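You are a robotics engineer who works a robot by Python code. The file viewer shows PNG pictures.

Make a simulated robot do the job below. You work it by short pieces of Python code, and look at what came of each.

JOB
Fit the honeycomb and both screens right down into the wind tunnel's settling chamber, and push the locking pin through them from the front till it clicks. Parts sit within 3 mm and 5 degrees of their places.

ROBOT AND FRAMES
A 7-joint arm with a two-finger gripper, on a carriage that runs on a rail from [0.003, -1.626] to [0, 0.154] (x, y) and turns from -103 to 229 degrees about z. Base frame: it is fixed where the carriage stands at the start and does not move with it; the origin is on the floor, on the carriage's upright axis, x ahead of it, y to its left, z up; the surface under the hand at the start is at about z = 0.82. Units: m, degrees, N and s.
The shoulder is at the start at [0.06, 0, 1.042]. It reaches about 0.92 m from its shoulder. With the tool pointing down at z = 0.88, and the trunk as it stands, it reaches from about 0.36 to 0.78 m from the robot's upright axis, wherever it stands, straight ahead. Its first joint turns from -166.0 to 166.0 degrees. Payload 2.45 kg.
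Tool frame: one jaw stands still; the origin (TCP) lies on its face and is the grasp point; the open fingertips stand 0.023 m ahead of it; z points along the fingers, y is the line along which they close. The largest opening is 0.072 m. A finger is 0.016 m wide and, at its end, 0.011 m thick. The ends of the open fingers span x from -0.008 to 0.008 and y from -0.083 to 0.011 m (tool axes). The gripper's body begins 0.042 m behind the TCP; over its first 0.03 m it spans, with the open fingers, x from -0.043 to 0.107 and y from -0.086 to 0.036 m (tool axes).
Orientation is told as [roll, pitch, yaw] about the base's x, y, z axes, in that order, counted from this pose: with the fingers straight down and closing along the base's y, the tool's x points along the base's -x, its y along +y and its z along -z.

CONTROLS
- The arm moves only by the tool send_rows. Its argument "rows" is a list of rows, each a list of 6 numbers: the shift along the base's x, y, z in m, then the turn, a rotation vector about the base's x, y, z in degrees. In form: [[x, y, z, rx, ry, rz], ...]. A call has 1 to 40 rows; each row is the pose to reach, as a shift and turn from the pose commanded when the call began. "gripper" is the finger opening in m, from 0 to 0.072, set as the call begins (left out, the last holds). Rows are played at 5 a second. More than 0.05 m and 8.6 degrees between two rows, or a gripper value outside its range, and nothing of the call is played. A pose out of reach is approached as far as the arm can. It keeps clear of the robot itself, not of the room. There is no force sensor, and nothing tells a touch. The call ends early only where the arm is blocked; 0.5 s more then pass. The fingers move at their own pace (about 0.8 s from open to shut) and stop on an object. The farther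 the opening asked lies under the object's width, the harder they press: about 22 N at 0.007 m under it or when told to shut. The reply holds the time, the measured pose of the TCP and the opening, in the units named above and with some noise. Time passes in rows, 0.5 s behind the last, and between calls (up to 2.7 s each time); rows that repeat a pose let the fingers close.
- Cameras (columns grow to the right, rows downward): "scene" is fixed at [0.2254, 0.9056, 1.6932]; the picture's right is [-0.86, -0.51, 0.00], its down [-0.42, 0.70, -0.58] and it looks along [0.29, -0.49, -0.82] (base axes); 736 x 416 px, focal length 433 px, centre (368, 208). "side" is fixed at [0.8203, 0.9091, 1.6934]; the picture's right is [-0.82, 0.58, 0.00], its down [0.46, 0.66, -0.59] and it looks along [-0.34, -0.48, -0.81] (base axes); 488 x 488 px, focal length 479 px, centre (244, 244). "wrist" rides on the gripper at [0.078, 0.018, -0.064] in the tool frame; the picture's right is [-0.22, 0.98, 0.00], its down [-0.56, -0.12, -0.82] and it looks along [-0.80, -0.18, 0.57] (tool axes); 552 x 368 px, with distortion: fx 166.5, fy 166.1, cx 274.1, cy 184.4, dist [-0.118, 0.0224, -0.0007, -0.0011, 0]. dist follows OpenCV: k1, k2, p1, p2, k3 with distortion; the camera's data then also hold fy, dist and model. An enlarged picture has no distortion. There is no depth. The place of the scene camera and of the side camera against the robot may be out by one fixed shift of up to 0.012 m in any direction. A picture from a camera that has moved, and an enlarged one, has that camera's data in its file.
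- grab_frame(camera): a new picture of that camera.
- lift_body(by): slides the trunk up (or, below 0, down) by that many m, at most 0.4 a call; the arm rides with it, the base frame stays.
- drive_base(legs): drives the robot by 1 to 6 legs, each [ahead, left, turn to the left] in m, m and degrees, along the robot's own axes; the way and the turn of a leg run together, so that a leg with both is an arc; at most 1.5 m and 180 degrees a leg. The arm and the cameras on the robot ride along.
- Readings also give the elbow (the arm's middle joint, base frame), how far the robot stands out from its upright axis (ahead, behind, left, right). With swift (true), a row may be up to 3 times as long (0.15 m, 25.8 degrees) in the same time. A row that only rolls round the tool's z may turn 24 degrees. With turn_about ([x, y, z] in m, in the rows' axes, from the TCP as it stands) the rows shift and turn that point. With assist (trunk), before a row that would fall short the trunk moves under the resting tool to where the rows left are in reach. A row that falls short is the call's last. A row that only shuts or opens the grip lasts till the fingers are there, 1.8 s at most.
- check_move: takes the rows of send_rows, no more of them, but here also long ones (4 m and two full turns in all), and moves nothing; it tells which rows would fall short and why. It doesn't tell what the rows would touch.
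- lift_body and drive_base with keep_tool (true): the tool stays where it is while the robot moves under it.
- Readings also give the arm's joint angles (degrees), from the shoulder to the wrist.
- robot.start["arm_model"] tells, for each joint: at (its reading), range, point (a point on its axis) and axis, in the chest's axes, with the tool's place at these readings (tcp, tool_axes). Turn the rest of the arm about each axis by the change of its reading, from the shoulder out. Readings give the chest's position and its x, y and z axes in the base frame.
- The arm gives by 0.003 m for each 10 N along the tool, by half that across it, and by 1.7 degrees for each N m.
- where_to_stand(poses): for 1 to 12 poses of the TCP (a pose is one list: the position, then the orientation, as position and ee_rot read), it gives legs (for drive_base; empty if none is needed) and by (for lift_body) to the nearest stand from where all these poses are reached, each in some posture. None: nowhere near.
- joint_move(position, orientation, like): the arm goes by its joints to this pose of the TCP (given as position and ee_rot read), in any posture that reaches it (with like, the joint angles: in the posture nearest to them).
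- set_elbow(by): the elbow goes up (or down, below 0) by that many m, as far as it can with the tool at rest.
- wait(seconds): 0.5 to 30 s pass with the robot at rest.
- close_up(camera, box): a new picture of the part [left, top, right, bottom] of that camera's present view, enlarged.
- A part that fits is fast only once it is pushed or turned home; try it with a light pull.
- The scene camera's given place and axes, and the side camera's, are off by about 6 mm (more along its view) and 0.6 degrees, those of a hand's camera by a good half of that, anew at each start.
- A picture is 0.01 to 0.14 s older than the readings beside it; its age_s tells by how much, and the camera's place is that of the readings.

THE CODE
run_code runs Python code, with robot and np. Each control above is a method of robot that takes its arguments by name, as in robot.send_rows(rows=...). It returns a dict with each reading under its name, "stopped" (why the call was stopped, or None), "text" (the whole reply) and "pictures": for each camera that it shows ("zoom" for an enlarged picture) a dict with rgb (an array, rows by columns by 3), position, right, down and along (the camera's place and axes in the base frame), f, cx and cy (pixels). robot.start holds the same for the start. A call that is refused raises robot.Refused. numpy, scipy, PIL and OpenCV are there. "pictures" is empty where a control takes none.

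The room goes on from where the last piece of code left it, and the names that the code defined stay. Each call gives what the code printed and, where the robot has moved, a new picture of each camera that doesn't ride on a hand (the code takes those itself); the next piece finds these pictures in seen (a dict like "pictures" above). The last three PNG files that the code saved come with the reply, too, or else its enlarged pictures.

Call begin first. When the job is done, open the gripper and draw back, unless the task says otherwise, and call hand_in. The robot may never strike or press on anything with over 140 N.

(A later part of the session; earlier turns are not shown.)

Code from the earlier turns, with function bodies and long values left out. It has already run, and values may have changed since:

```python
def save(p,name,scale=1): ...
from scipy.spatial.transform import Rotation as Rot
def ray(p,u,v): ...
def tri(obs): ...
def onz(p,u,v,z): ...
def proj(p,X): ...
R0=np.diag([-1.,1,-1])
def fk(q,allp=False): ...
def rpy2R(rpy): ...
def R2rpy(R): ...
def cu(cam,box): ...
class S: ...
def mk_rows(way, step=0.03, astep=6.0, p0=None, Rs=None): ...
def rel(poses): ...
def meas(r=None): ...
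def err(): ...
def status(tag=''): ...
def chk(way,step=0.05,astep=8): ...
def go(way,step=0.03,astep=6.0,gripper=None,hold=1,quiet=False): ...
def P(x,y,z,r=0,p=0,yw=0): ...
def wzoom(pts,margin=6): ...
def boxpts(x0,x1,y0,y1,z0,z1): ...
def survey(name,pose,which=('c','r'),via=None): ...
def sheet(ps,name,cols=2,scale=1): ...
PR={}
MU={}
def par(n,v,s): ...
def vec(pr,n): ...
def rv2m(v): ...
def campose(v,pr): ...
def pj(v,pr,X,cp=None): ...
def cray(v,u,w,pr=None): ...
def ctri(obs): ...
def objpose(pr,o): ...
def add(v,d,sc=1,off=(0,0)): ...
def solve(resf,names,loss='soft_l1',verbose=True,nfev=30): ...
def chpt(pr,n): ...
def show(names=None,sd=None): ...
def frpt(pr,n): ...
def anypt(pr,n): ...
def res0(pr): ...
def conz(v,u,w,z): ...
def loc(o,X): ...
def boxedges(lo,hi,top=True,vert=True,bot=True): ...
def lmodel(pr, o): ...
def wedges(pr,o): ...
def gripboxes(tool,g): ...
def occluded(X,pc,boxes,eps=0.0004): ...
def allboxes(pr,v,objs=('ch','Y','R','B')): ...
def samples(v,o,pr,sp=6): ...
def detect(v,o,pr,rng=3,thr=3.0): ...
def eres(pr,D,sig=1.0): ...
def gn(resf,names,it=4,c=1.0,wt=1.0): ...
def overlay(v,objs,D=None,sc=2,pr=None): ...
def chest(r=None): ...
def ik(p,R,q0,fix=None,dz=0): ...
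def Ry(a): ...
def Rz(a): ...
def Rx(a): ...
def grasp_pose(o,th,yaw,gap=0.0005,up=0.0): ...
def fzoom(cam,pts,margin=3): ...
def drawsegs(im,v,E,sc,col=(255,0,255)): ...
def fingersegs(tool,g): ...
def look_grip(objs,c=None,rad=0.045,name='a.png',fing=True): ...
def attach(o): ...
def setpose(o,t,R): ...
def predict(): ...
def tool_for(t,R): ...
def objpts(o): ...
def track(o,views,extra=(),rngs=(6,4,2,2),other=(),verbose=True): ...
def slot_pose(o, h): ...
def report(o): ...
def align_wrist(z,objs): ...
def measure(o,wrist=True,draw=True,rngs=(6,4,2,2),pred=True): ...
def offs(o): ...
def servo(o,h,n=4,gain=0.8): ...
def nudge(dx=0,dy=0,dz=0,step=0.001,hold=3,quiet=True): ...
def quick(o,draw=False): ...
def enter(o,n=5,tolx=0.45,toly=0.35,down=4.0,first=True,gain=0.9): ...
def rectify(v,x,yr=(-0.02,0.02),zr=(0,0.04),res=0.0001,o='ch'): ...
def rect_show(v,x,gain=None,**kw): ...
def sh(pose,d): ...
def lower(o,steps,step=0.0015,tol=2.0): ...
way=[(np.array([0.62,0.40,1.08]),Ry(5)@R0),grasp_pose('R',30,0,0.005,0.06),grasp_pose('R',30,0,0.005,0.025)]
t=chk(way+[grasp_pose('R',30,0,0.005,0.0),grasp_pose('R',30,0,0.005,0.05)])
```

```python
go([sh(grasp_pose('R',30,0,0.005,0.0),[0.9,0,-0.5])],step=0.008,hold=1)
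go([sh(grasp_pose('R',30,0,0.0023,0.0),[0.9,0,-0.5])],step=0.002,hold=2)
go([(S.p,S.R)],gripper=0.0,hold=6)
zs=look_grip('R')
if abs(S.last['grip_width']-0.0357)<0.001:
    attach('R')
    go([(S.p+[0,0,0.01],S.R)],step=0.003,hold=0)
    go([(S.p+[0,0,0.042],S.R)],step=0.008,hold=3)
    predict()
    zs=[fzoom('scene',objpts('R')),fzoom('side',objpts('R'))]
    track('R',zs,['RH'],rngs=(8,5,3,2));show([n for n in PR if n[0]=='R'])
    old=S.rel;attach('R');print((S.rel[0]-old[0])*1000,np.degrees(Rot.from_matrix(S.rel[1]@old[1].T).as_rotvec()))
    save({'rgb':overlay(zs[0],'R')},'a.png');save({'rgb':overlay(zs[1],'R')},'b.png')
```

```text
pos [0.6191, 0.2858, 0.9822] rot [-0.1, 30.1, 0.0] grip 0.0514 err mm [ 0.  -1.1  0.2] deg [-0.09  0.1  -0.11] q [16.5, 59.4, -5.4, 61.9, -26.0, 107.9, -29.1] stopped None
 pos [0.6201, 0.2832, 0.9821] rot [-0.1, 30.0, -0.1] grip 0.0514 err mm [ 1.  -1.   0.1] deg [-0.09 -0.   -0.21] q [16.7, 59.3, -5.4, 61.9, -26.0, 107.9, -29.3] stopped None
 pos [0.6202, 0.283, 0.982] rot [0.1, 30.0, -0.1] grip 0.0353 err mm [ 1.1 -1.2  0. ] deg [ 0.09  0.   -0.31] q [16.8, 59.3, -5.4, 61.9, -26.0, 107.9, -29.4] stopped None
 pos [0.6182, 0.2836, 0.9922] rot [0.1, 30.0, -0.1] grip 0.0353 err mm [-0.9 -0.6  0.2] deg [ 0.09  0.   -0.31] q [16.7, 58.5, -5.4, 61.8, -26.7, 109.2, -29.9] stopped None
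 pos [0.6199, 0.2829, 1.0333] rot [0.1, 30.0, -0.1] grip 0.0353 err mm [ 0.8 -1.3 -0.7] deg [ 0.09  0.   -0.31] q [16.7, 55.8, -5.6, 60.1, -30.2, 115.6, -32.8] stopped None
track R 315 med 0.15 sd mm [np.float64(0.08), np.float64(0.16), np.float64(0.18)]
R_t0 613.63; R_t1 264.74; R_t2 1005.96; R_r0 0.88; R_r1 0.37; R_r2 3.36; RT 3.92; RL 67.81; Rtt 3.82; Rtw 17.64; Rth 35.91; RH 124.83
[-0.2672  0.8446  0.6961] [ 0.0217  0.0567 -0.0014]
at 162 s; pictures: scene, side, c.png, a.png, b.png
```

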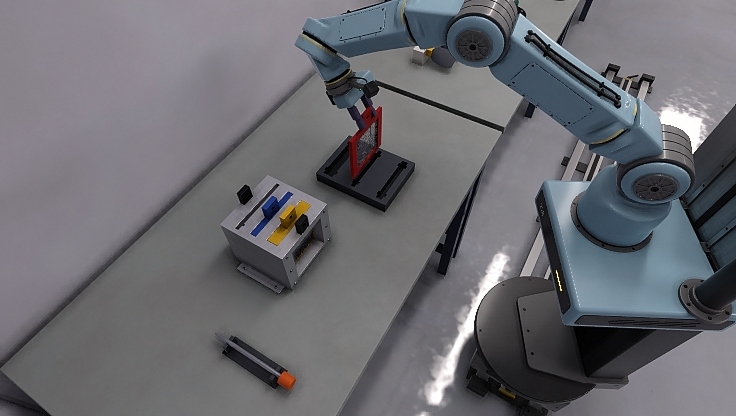

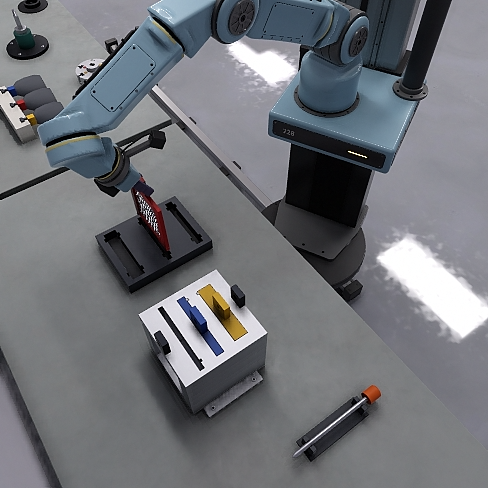

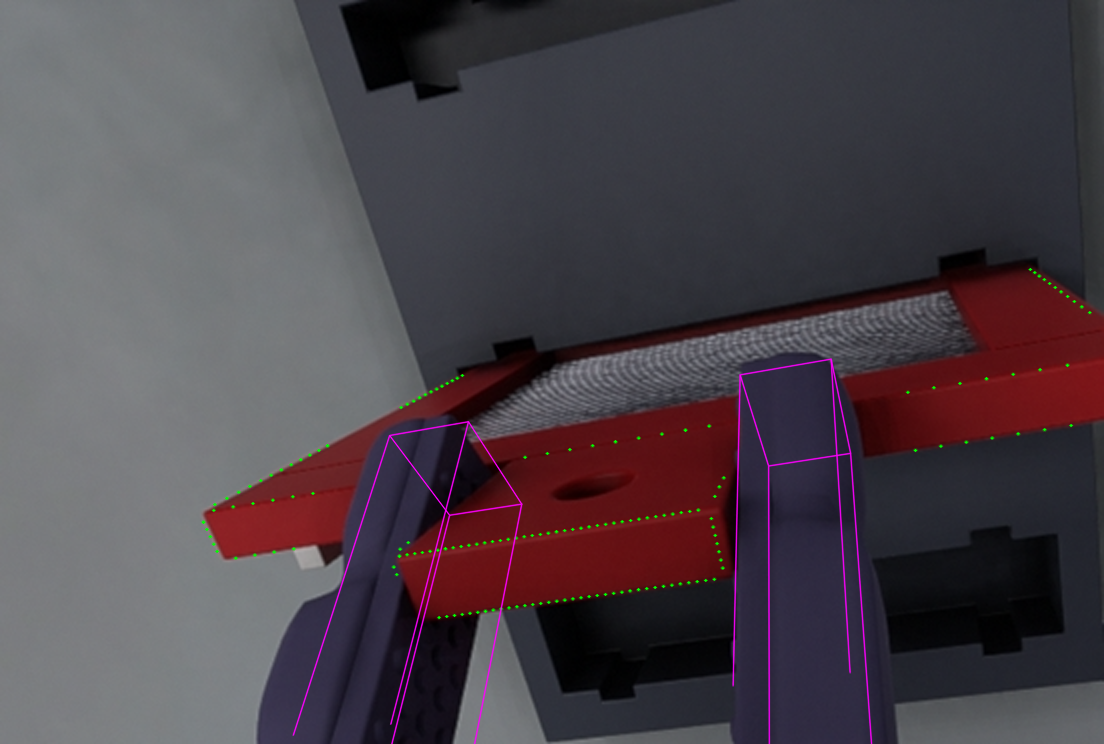

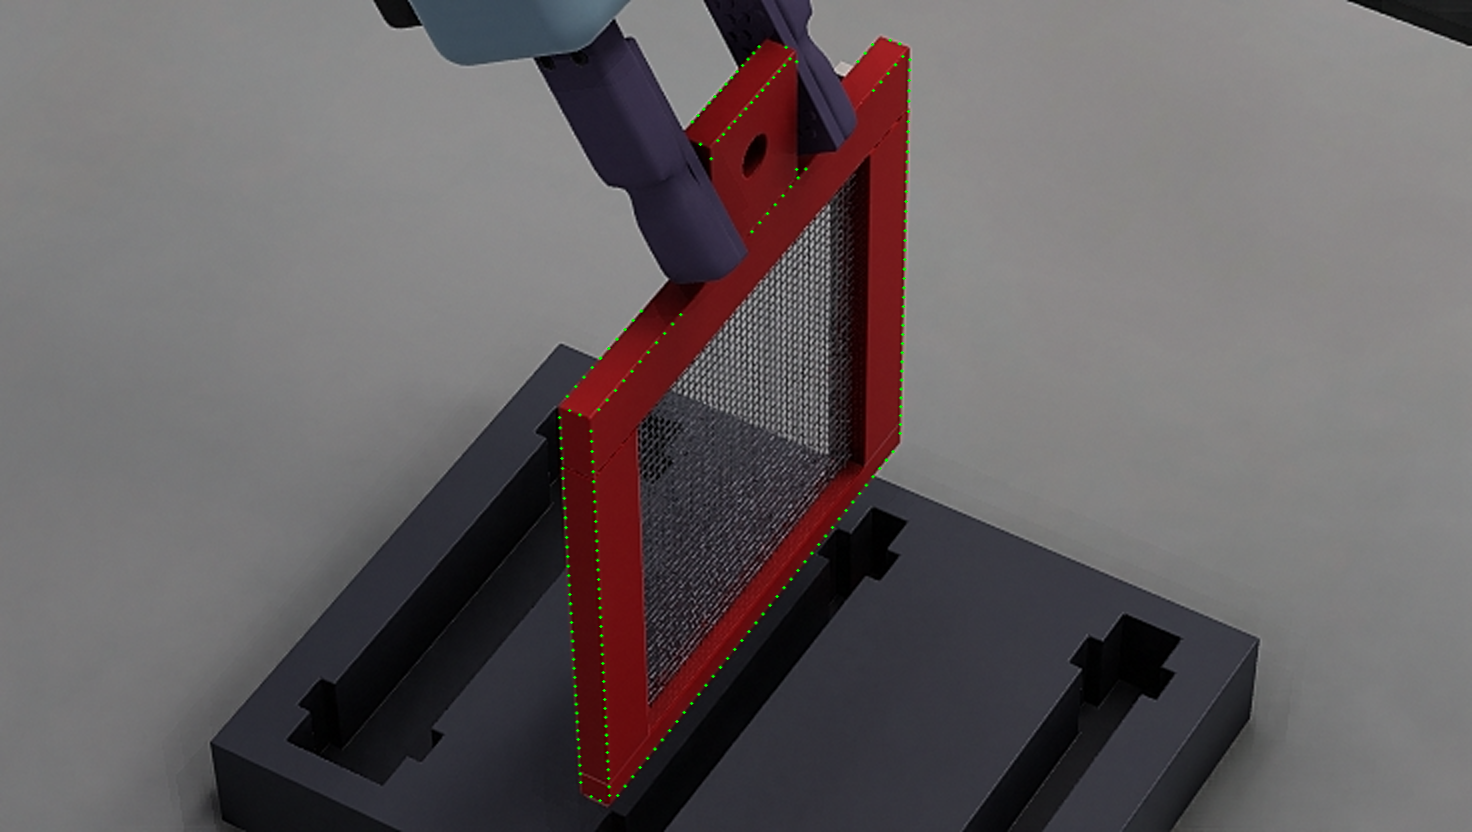

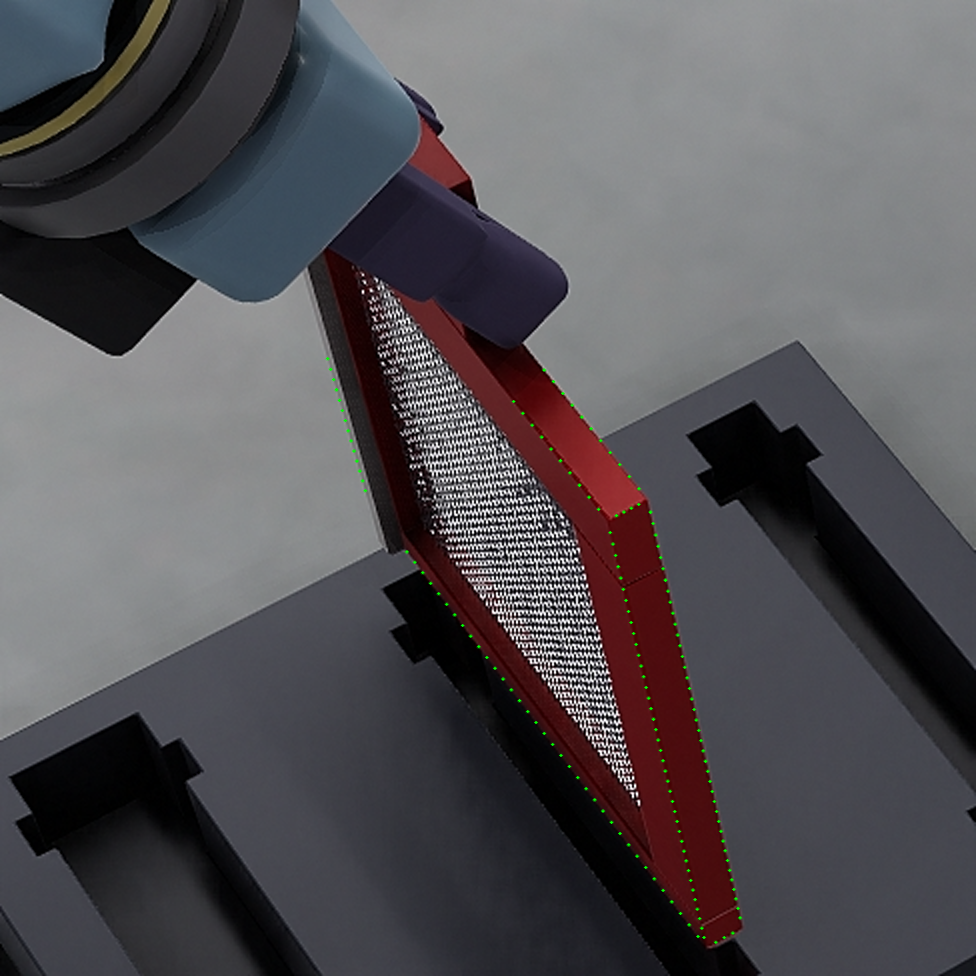

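```python
PR['RH']=MU['RH']=0.125
w1=[(np.array([0.60,0.29,1.17]),Ry(14)@R0),(np.array([0.60,0.34,1.19]),Rz(85)@Ry(16)@R0),(np.array([0.62,0.41,1.18]),Rz(150)@Ry(24)@R0)]
t=chk(w1);print(t)
assert 'every row is in reach' in t
go(w1[:1],step=0.02,astep=4,hold=0);go(w1[1:],step=0.02,astep=5,hold=1)
t,R=slot_pose('R',0.055)
wayR=[tool_for(t+[0,-0.11,0],R),tool_for(t+[0,0,-0.005],R),tool_for(*slot_pose('R',0.02))]
t=chk(wayR+[tool_for(*slot_pose('R',-0.125))]);print(t)
assert 'every row is in reach' in t
go(wayR[:2],step=0.02,astep=4,hold=2)
vs=measure('R',wrist=False,rngs=(10,6,4,3,2))
```

```text
every row is in reach
 pos [0.6005, 0.2904, 1.1699] rot [0.0, 14.1, -0.2] grip 0.0353 err mm [ 0.5  0.4 -0.1] deg [ 0.   0.1 -0.2] q [13.8, 37.8, -7.1, 68.1, -27.6, 106.9, -26.5] stopped None
 pos [0.6187, 0.4093, 1.1805] rot [0.0, 23.7, 149.7] grip 0.0353 err mm [-1.3 -0.7  0.5] deg [ 0.15  0.26 -0.3 ] q [10.8, 33.7, 17.6, 77.0, -55.3, 74.1, -125.1] stopped None
every row is in reach
 pos [0.6998, 0.5341, 1.1636] rot [0.2, 30.2, -180.0] grip 0.0353 err mm [-0.5 -0.5  0. ] deg [-0.24 -0.18 -0.23] q [4.0, 50.6, 21.6, 50.0, -58.5, 70.6, -151.3] stopped None
 bottom centre rel. slot mm [-1.19  0.71 47.59] top [-1.31  0.84 47.59] tilt deg [-0.06 -0.05 -0.07]
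 vs predicted mm [-1.3   0.83 -2.41] deg [-0.06 -0.05 -0.07]
at 174 s; pictures: scene, side, a.png, b.png
```

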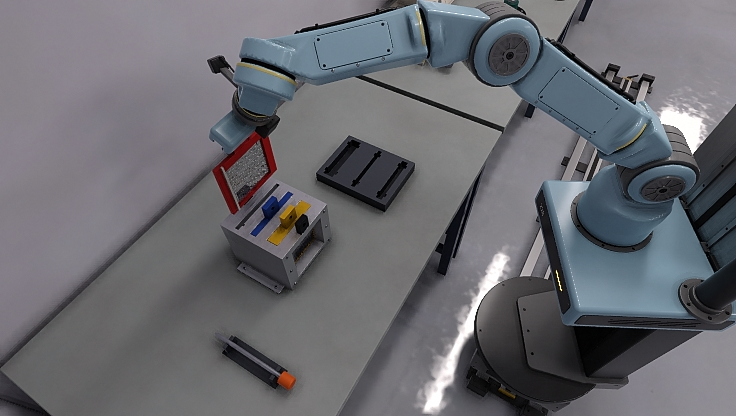

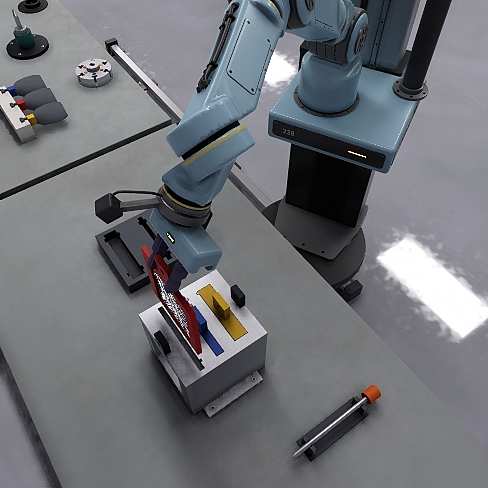

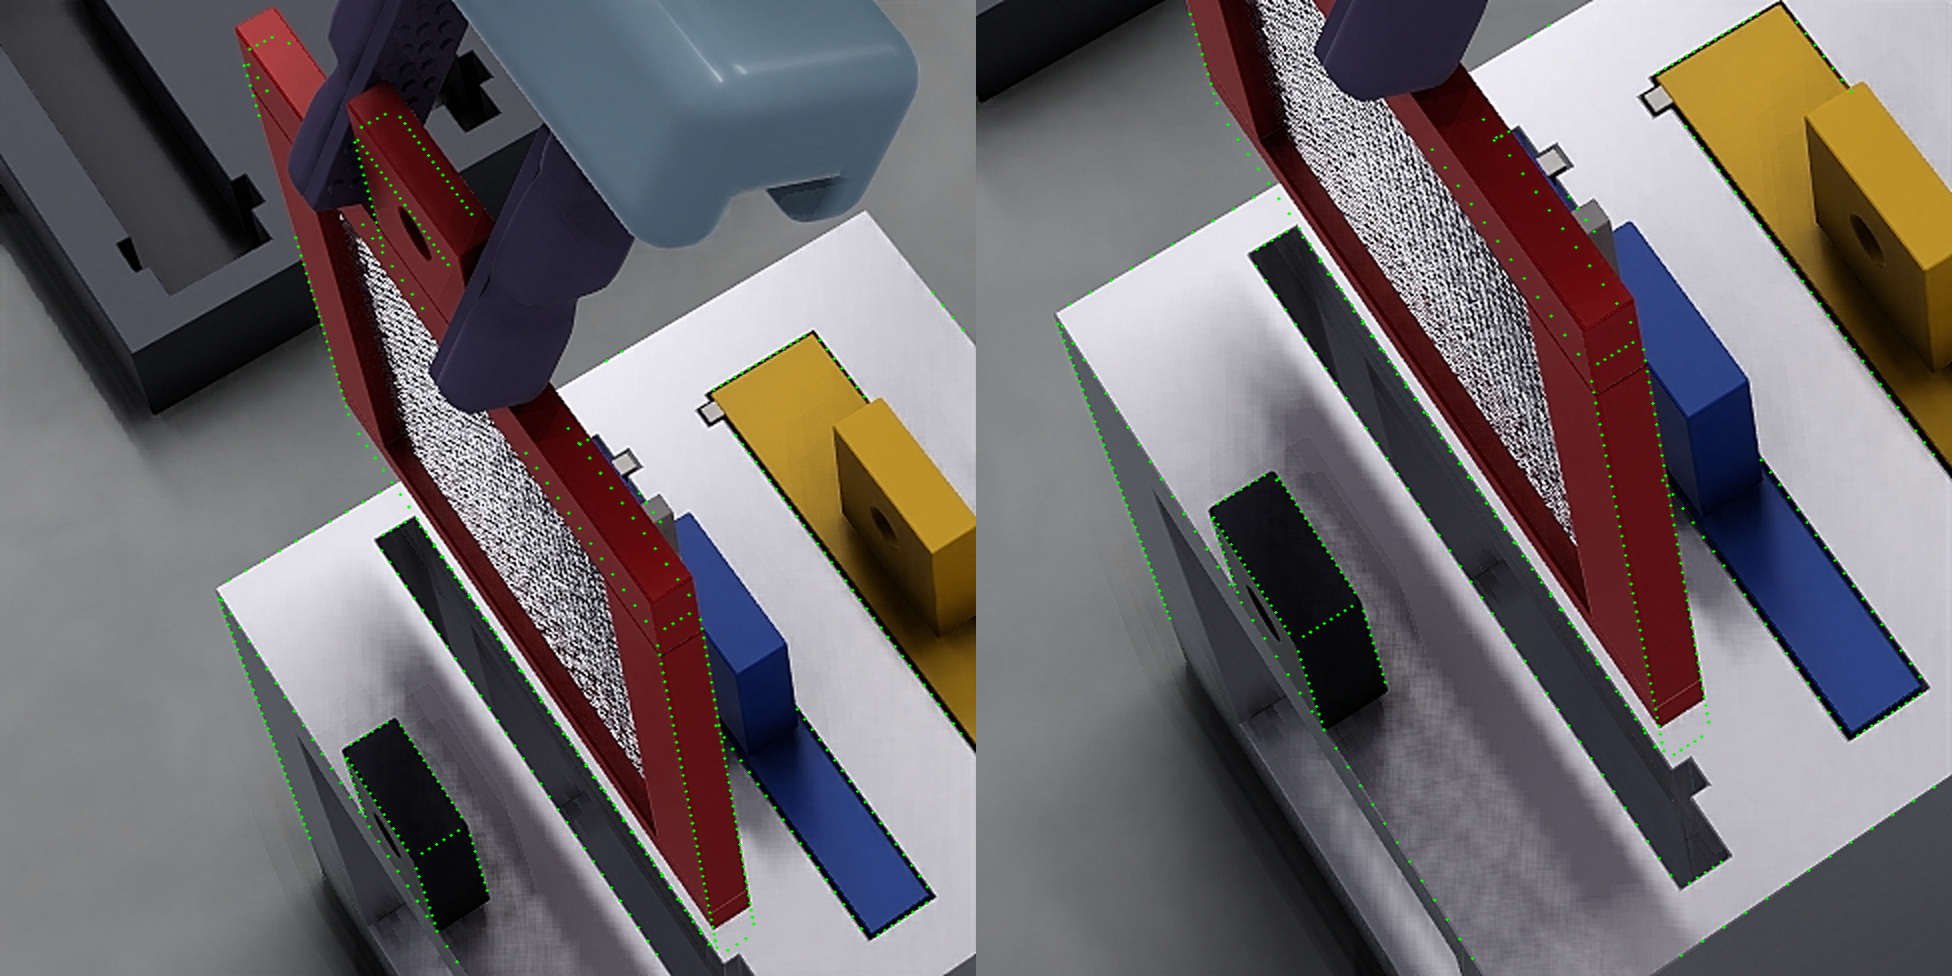

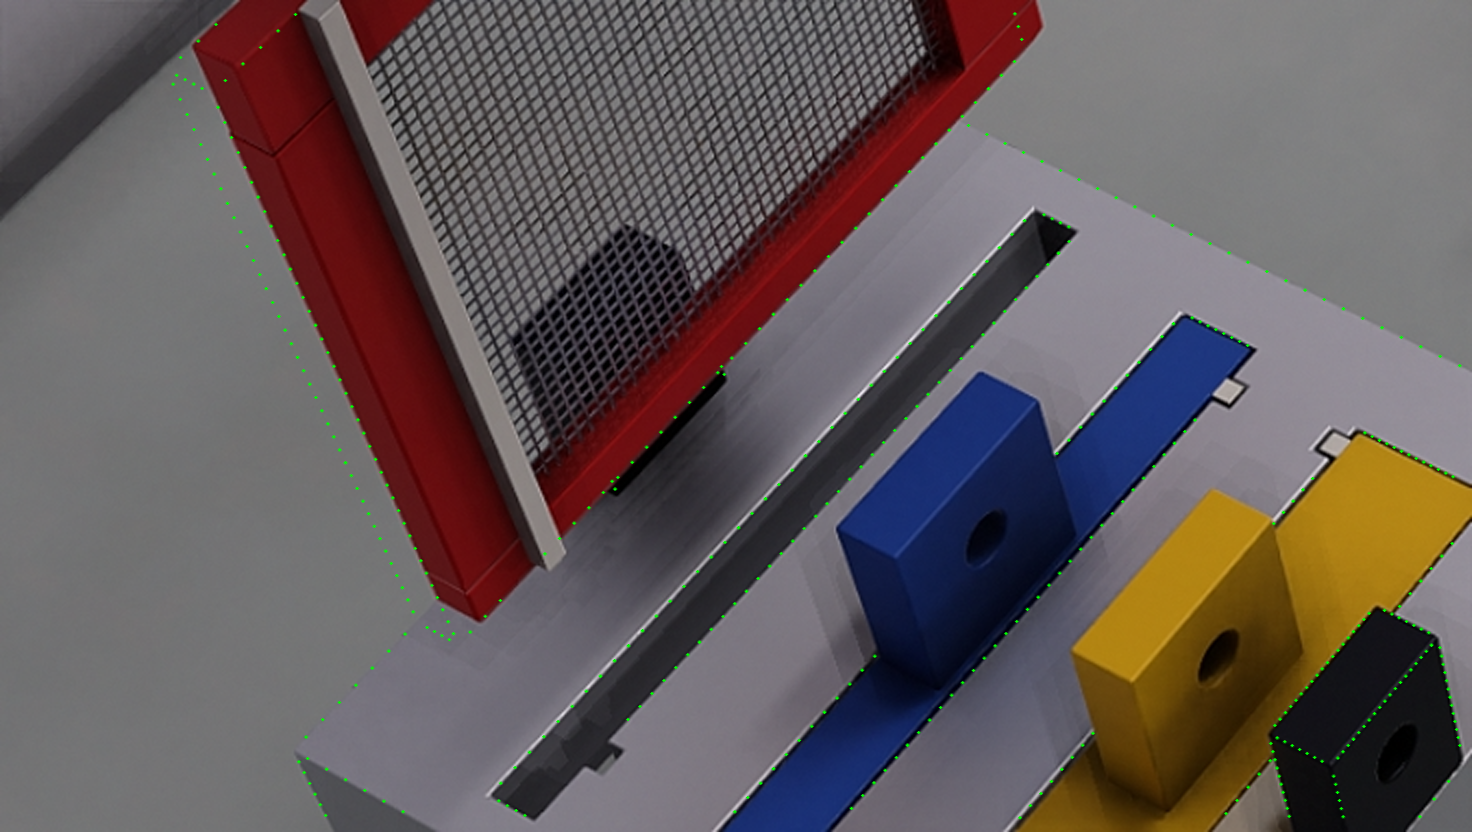

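```python
def score(o,vs):
    D=[d for v in vs for d in [detect(v,o,PR,2)] if d and len(d['ii'])];n=sum(len(samples(v,o,PR)[0]) for v in vs)
    return np.exp(-0.5*(eres(PR,D)/0.6)**2).sum()/n
def multistart(o,vs,ds=((0,0,0),(0,-3,0),(0,3,0),(-2,0,0),(2,0,0),(0,-3,2),(0,3,-2),(-2,-4,0))):
    t,R=objpose(PR,o);res=[]
    for d in ds:
        setpose(o,t+np.array(d)/1000,R);track(o,vs,rngs=(8,5,3,2),verbose=False);res.append((score(o,vs),objpose(PR,o)))
    res.sort(key=lambda a:-a[0]);print([round(a[0],2) for a in res]);setpose(o,*res[0][1]);report(o)
predict();multistart('R',vs)
sheet([overlay(vs[1],['R','ch']),overlay(vs[0],['R','ch'])],'a.png')
```

```text
[np.float64(0.75), np.float64(0.75), np.float64(0.53), np.float64(0.53), np.float64(0.53), np.float64(0.48), np.float64(0.46), np.float64(0.33)]
 bottom centre rel. slot mm [-2.59 -2.91 49.58] top [-2.78 -2.82 49.58] tilt deg [-0.04 -0.09  0.08]
at 174 s; pictures: none, as the robot has not moved
```

```python
attach('R')
go([tool_for(*slot_pose('R',0.040))],step=0.005,hold=0)
go([tool_for(*slot_pose('R',0.007))],step=0.004,hold=2)
vs=measure('R',wrist=True,rngs=(6,4,3,2));print(score('R',vs[:4]))
```

```text
pos [0.7028, 0.5366, 1.1535] rot [-0.3, 30.0, 179.9] grip 0.0353 err mm [-0.3 -0.8 -0.5] deg [ 0.16 -0.06  0.  ] q [4.1, 51.7, 21.7, 49.3, -58.3, 69.9, -151.0] stopped None
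 pos [0.7023, 0.5364, 1.1214] rot [-0.5, 29.9, 179.8] grip 0.0353 err mm [-0.8 -1.   0.4] deg [0.33 0.04 0.  ] q [5.4, 52.6, 23.5, 53.9, -60.4, 65.2, -145.6] stopped None
 bottom centre rel. slot mm [-0.01  0.23  8.16] top [ 0.34 -0.44  8.15] tilt deg [0.3  0.16 0.09]
track R 1819 med 0.25 sd mm [np.float64(0.04), np.float64(0.08), np.float64(0.08)]
 bottom centre rel. slot mm [-0.03  0.22  8.15] top [ 0.36 -0.44  8.15] tilt deg [0.3  0.18 0.1 ]
 vs predicted mm [ 0.36 -0.44  1.15] deg [0.3  0.18 0.1 ]
0.7802287529847579
at 177 s; pictures: scene, side, a.png, b.png, c.png
```

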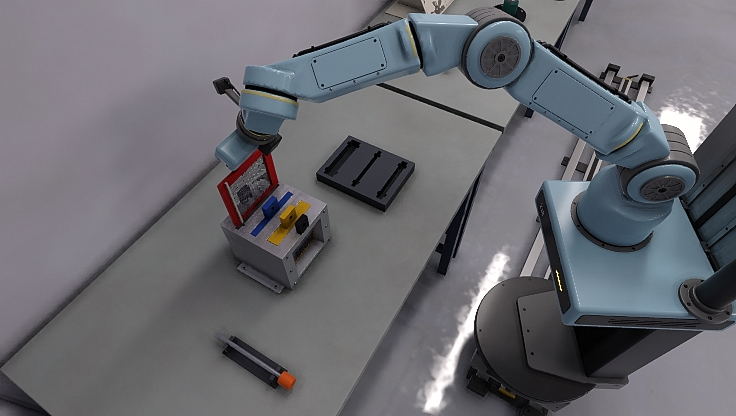

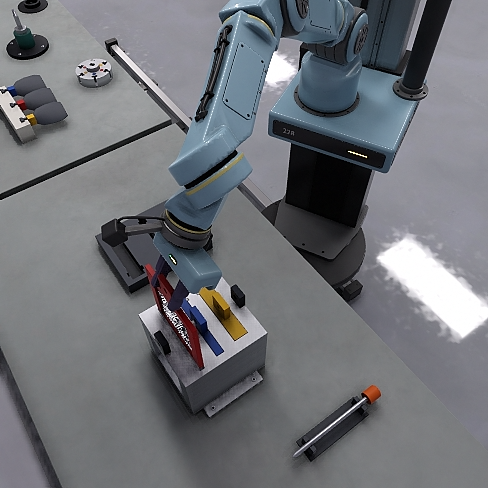

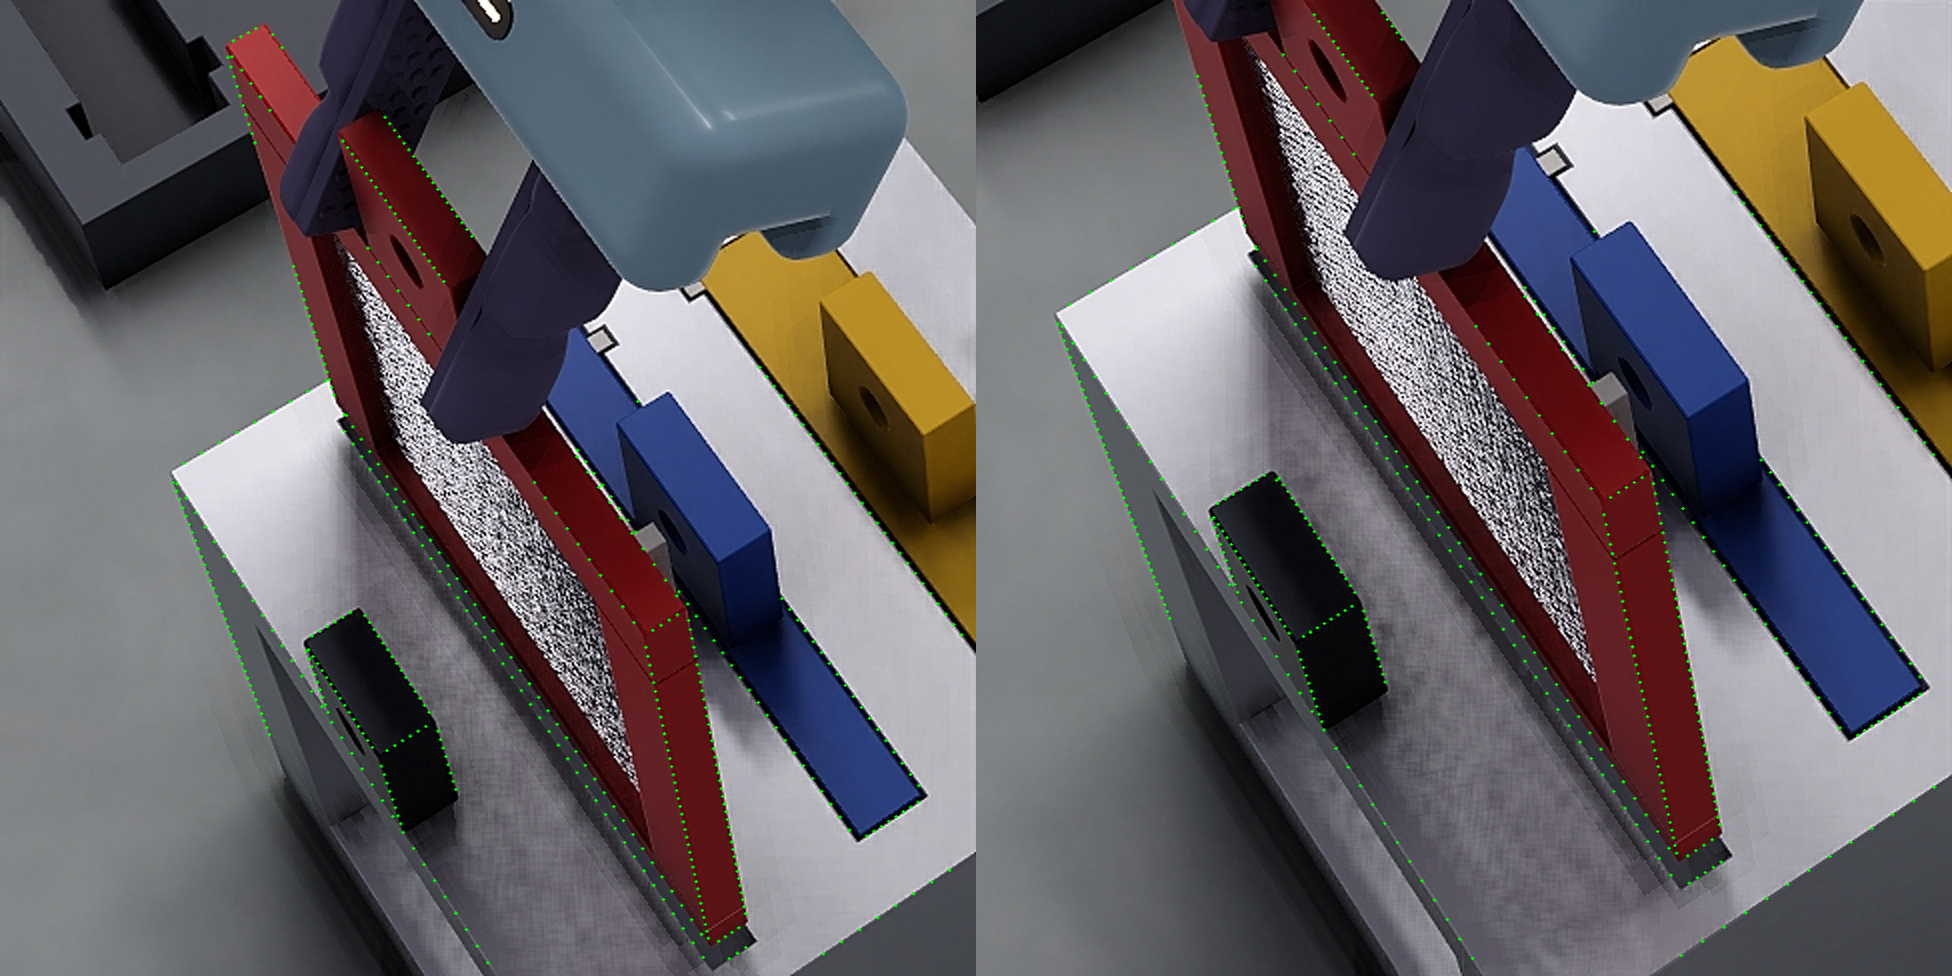

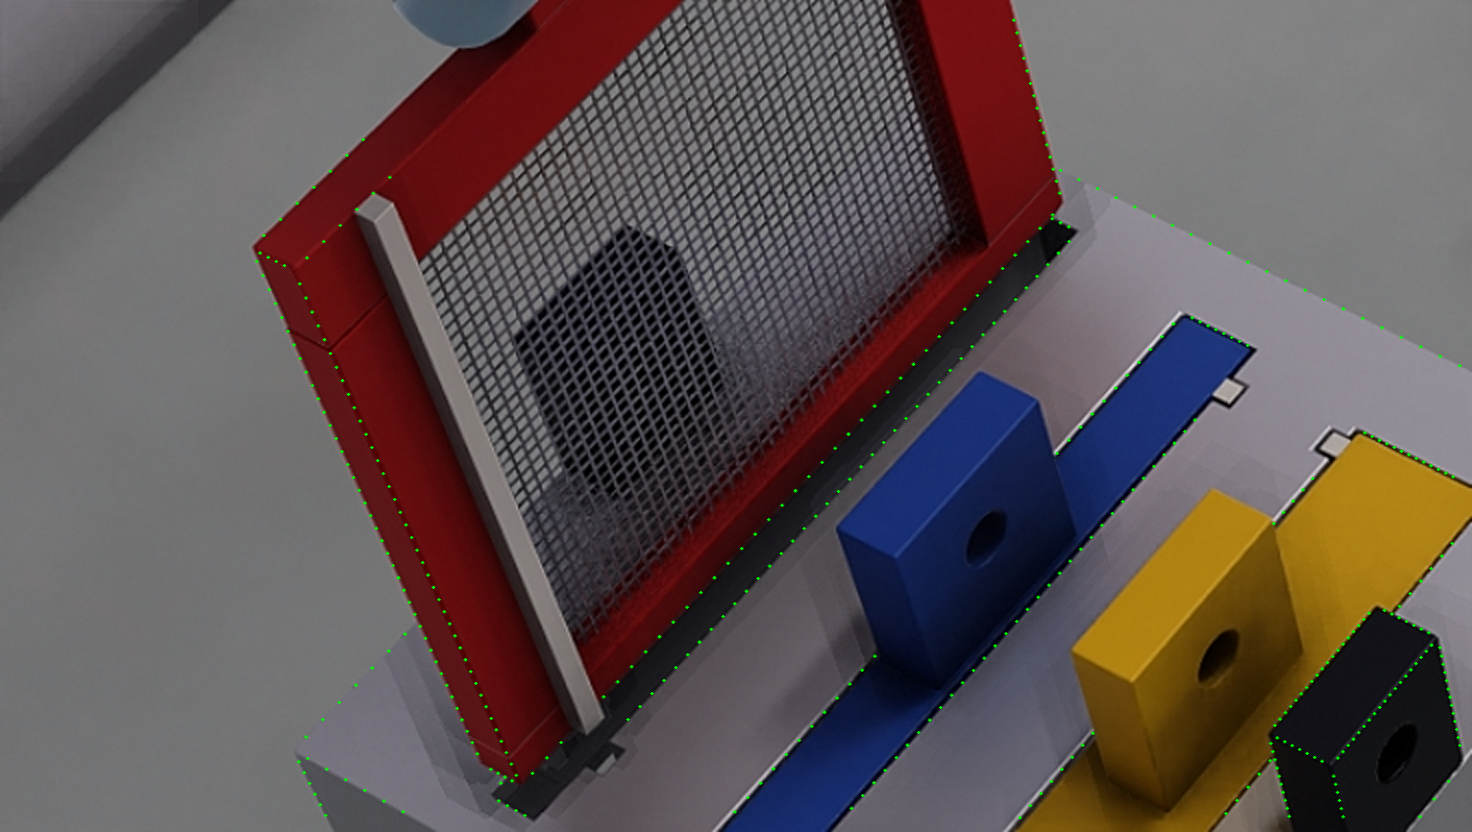

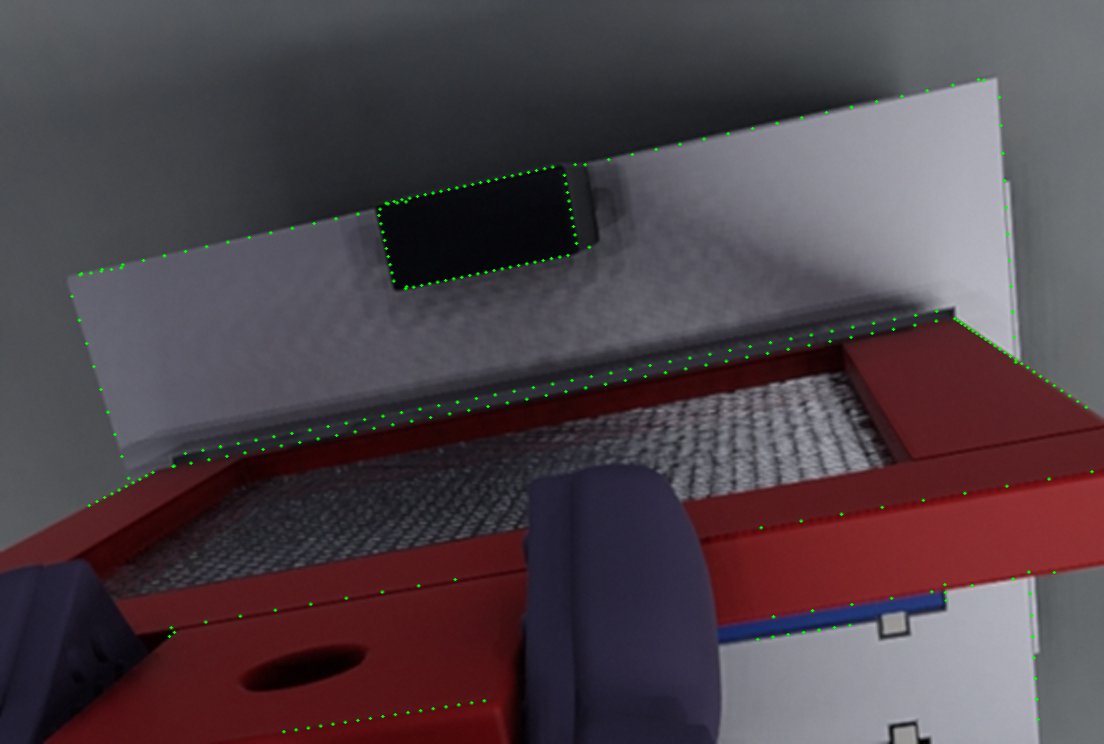

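```python
attach('R')
go([tool_for(*slot_pose('R',0.02))],step=0.004,hold=1,quiet=True)
go([tool_for(*slot_pose('R',0.002))],step=0.002,hold=2)
vs=quick('R');print(score('R',vs))
print(enter('R',first=False,tolx=0.38,toly=0.3,gain=0.7))
```

```text
pos [0.7031, 0.5374, 1.1142] rot [0.1, 30.2, -179.9] grip 0.0353 err mm [ 0.4 -0.6 -0.7] deg [ 0.11 -0.08  0.11] q [5.0, 52.9, 22.9, 54.4, -60.7, 64.5, -144.8] stopped None
 bottom centre rel. slot mm [0.46 0.07 1.79] top [0.27 0.42 1.79] tilt deg [-0.16 -0.09  0.13]
 vs predicted mm [ 0.26  0.43 -0.21] deg [-0.16 -0.09  0.13]
0.7793437357552756
 bottom centre rel. slot mm [ 0.33 -0.08  1.74] top [0.22 0.32 1.74] tilt deg [-0.18 -0.05 -0.33]
 vs predicted mm [ 0.51  0.37 -0.27] deg [-0.18 -0.05 -0.22]
 bottom centre rel. slot mm [-0.21 -0.22  1.54] top [-0.26  0.23  1.54] tilt deg [-0.21 -0.02  0.17]
 vs predicted mm [ 0.34  0.21 -0.53] deg [-0.21 -0.02  0.01]
 bottom centre rel. slot mm [-0.09 -0.07  1.62] top [-0.15  0.38  1.62] tilt deg [-0.21 -0.03  0.16]
 vs predicted mm [ 0.27  0.22 -0.71] deg [-0.21 -0.03  0.13]
down
 pos [0.7019, 0.5384, 1.1106] rot [0.1, 30.1, -179.8] grip 0.0353 err mm [-0.4  0.2 -0.4] deg [0.11 0.02 0.18] q [4.7, 53.0, 22.3, 54.9, -60.1, 63.9, -144.5] stopped None
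 bottom centre rel. slot mm [-0.17  0.04 -2.27] top [-0.17  0.57 -2.28] tilt deg [-0.24 -0.    0.16]
 vs predicted mm [ 0.25  0.41 -0.39] deg [-0.24 -0.    0.13]
True
at 192 s; pictures: scene, side, a.png
```

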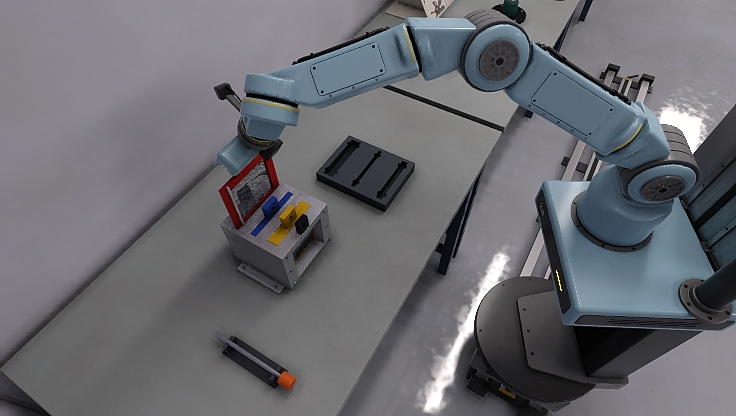

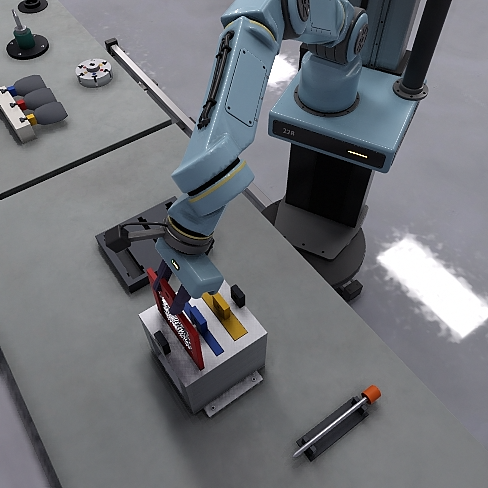

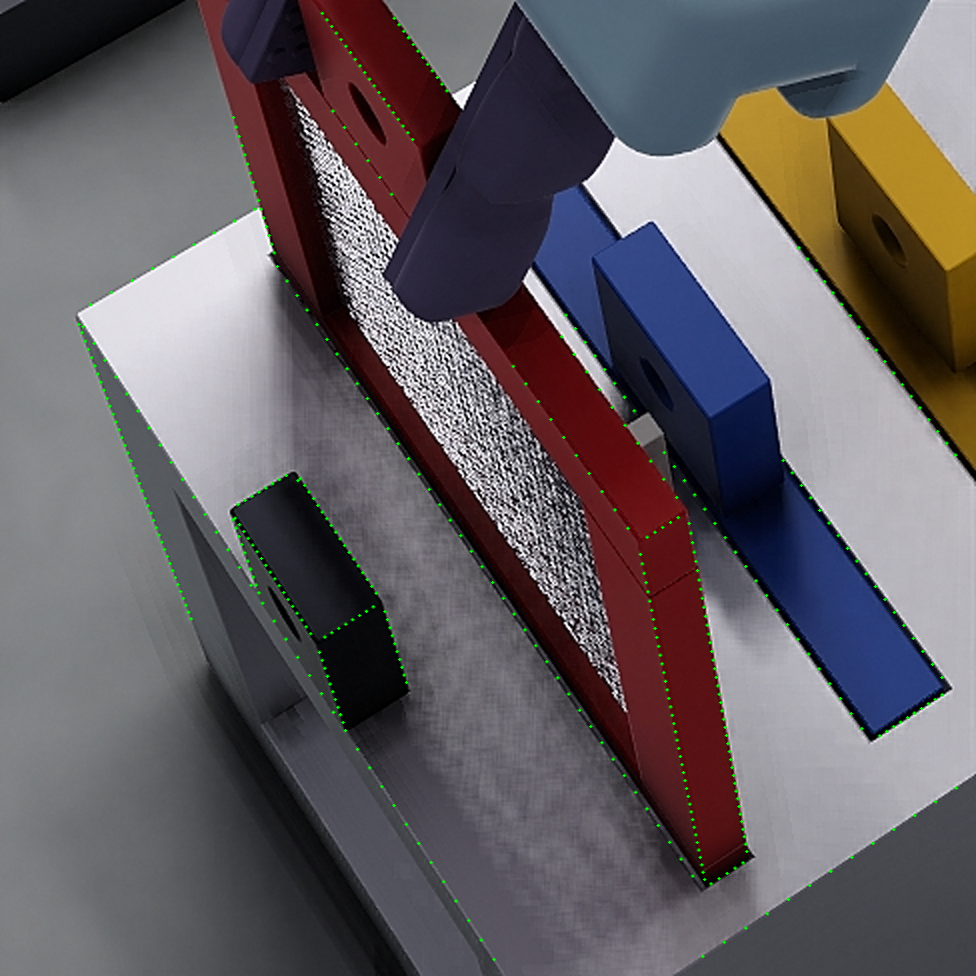

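```python
ok=lower('R',[3,4,5,5,5,5],step=0.0015,tol=2.0)
if ok:
    nudge(0,-0.2,-4,step=0.0015,hold=0)
    ok=lower('R',[10]*8,step=0.002,tol=2.5)
print(ok)
vs=measure('R',wrist=False)
```

```text
pos [0.7013, 0.5378, 1.1081] rot [0.1, 30.1, -179.8] grip 0.0353 err mm [-1.  -0.4  0.1] deg [0.11 0.02 0.18] q [4.7, 53.1, 22.2, 55.1, -60.1, 63.4, -144.1] stopped None
 bottom centre rel. slot mm [-0.11  0.14 -5.37] top [-0.1   0.62 -5.37] tilt deg [-0.22  0.    0.15]
 vs predicted mm [ 0.31  0.46 -0.48] deg [-0.22  0.    0.12]
 pos [0.7002, 0.5371, 1.1036] rot [0.1, 30.1, -179.8] grip 0.0353 err mm [-2.1 -1.1 -0.4] deg [0.11 0.02 0.18] q [4.8, 53.2, 22.1, 55.6, -60.2, 62.8, -143.5] stopped None
 bottom centre rel. slot mm [-0.11 -0.09 -9.25] top [-0.14  0.4  -9.25] tilt deg [-0.23 -0.01  0.16]
 vs predicted mm [ 0.28  0.25 -0.36] deg [-0.23 -0.01  0.13]
 pos [0.7009, 0.5382, 1.0992] rot [0.1, 30.2, -179.8] grip 0.0353 err mm [-1.4  0.   0.2] deg [ 0.11 -0.08  0.18] q [4.8, 53.3, 22.0, 56.4, -60.3, 61.9, -142.6] stopped None
 bottom centre rel. slot mm [ -0.34  -0.38 -14.18] top [ -0.58   0.13 -14.18] tilt deg [-0.24 -0.11  0.09]
 vs predicted mm [-0.15 -0.03 -0.3 ] deg [-0.24 -0.11  0.06]
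 pos [0.7008, 0.5376, 1.0935] rot [0.1, 30.1, -179.8] grip 0.0353 err mm [-1.5 -0.6 -0.5] deg [0.11 0.02 0.18] q [4.8, 53.6, 21.9, 56.6, -60.3, 61.4, -142.2] stopped None
 bottom centre rel. slot mm [ -0.22  -0.21 -19.14] top [ -0.22   0.31 -19.14] tilt deg [-0.24  0.    0.15]
 vs predicted mm [ 0.21  0.16 -0.25] deg [-0.24  0.    0.12]
 pos [0.7017, 0.5375, 1.0889] rot [0.1, 30.1, -179.8] grip 0.0353 err mm [-0.6 -0.7 -0.1] deg [0.11 0.02 0.18] q [4.8, 53.9, 21.8, 57.0, -60.3, 60.8, -141.6] stopped None
 bottom centre rel. slot mm [  0.04  -0.13 -24.23] top [ -0.05   0.51 -24.23] tilt deg [-0.29 -0.04  0.17]
 vs predicted mm [ 0.39  0.35 -0.35] deg [-0.29 -0.04  0.14]
 pos [0.7018, 0.5392, 1.0837] rot [0.1, 30.1, -179.8] grip 0.0353 err mm [-0.5  1.  -0.3] deg [0.11 0.02 0.18] q [4.8, 54.1, 21.7, 57.3, -60.4, 60.2, -141.0] stopped None
 bottom centre rel. slot mm [  0.12   0.14 -28.93] top [  0.12   0.67 -28.93] tilt deg [-0.25 -0.    0.12]
 vs predicted mm [ 0.55  0.52 -0.04] deg [-0.25 -0.    0.1 ]
 pos [0.7022, 0.5371, 1.0693] rot [0.1, 30.1, -179.8] grip 0.0353 err mm [-0.1 -0.9 -0.7] deg [0.11 0.02 0.18] q [4.8, 54.7, 21.3, 58.6, -60.6, 58.3, -139.2] stopped None
 bottom centre rel. slot mm [ -0.35   0.14 -42.77] top [ -0.31   0.36 -42.77] tilt deg [-0.1   0.02  0.09]
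 vs predicted mm [0.14 0.41 0.12] deg [-0.1   0.02  0.06]
 pos [0.7018, 0.5375, 1.0604] rot [0.1, 30.2, -179.8] grip 0.0353 err mm [-0.5 -0.5  0.4] deg [ 0.11 -0.08  0.18] q [4.8, 55.1, 21.0, 59.6, -60.9, 56.8, -137.6] stopped None
 bottom centre rel. slot mm [ -0.41  -0.12 -53.61] top [ -0.36   0.1  -53.61] tilt deg [-0.1   0.02  0.1 ]
 vs predicted mm [ 0.09  0.15 -0.73] deg [-0.1   0.02  0.07]
 pos [0.7024, 0.5377, 1.0503] rot [0.1, 30.1, -179.8] grip 0.0353 err mm [ 0.1 -0.3  0.3] deg [0.11 0.02 0.18] q [4.8, 55.7, 20.8, 60.0, -61.0, 55.7, -136.7] stopped None
 bottom centre rel. slot mm [ -0.04  -0.25 -62.99] top [ -0.06  -0.06 -62.99] tilt deg [-0.09 -0.01  0.14]
 vs predicted mm [ 0.41 -0.01 -0.11] deg [-0.09 -0.01  0.11]
 pos [0.7017, 0.5377, 1.0397] rot [0.1, 30.2, -179.9] grip 0.0353 err mm [-0.6 -0.3 -0.3] deg [ 0.11 -0.08  0.08] q [4.6, 56.2, 20.3, 60.7, -61.3, 54.4, -135.2] stopped None
 bottom centre rel. slot mm [ -0.1    0.07 -73.08] top [ -0.53   0.45 -73.09] tilt deg [-0.17 -0.2   0.03]
 vs predicted mm [-0.05  0.51 -0.2 ] deg [-0.17 -0.2  -0.  ]
 pos [0.7014, 0.5377, 1.0297] rot [0.1, 30.1, -179.8] grip 0.0353 err mm [-0.9 -0.3 -0.3] deg [0.11 0.02 0.18] q [4.5, 56.9, 20.1, 61.2, -61.4, 53.3, -134.2] stopped None
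 bottom centre rel. slot mm [ -0.16  -0.2  -83.37] top [ -0.42   0.26 -83.37] tilt deg [-0.21 -0.12  0.1 ]
 vs predicted mm [ 0.06  0.32 -0.48] deg [-0.21 -0.12  0.07]
 pos [0.7022, 0.537, 1.0184] rot [0.1, 30.1, -179.8] grip 0.0353 err mm [-0.1 -1.  -1.6] deg [0.11 0.02 0.18] q [4.4, 57.6, 19.8, 61.5, -61.6, 52.2, -133.2] stopped None
 bottom centre rel. slot mm [  0.08   0.26 -93.05] top [ -0.05   0.24 -93.05] tilt deg [ 0.01 -0.06  0.09]
 vs predicted mm [ 0.44  0.3  -0.16] deg [ 0.01 -0.06  0.06]
 pos [0.7021, 0.538, 1.0092] rot [0.1, 30.1, -179.8] grip 0.0353 err mm [-0.2  0.  -0.8] deg [0.11 0.02 0.18] q [5.2, 58.4, 21.3, 62.0, -64.0, 51.9, -131.4] stopped None
 bottom centre rel. slot mm [  -0.22   -0.57 -103.24] top [  -0.49   -0.04 -103.24] tilt deg [-0.24 -0.12  0.02]
 vs predicted mm [ 0.01  0.02 -0.36] deg [-0.24 -0.12 -0.  ]
 pos [0.7013, 0.5376, 1.0003] rot [0.2, 30.1, -179.8] grip 0.0353 err mm [-1.  -0.4  0.3] deg [0.02 0.02 0.13] q [5.0, 59.1, 20.9, 62.2, -64.3, 51.0, -130.5] stopped None
 bottom centre rel. slot mm [  -0.31    0.   -113.01] top [  -0.17    0.05 -113.01] tilt deg [-0.02  0.06  0.  ]
 vs predicted mm [ 0.33  0.12 -0.12] deg [-0.02  0.06 -0.03]
True
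 bottom centre rel. slot mm [  -0.33   -0.   -113.01] top [  -0.17    0.05 -113.01] tilt deg [-0.03  0.07  0.  ]
 vs predicted mm [ 0.33  0.12 -0.12] deg [-0.03  0.07 -0.03]
at 210 s; pictures: scene, side, a.png, b.png
```

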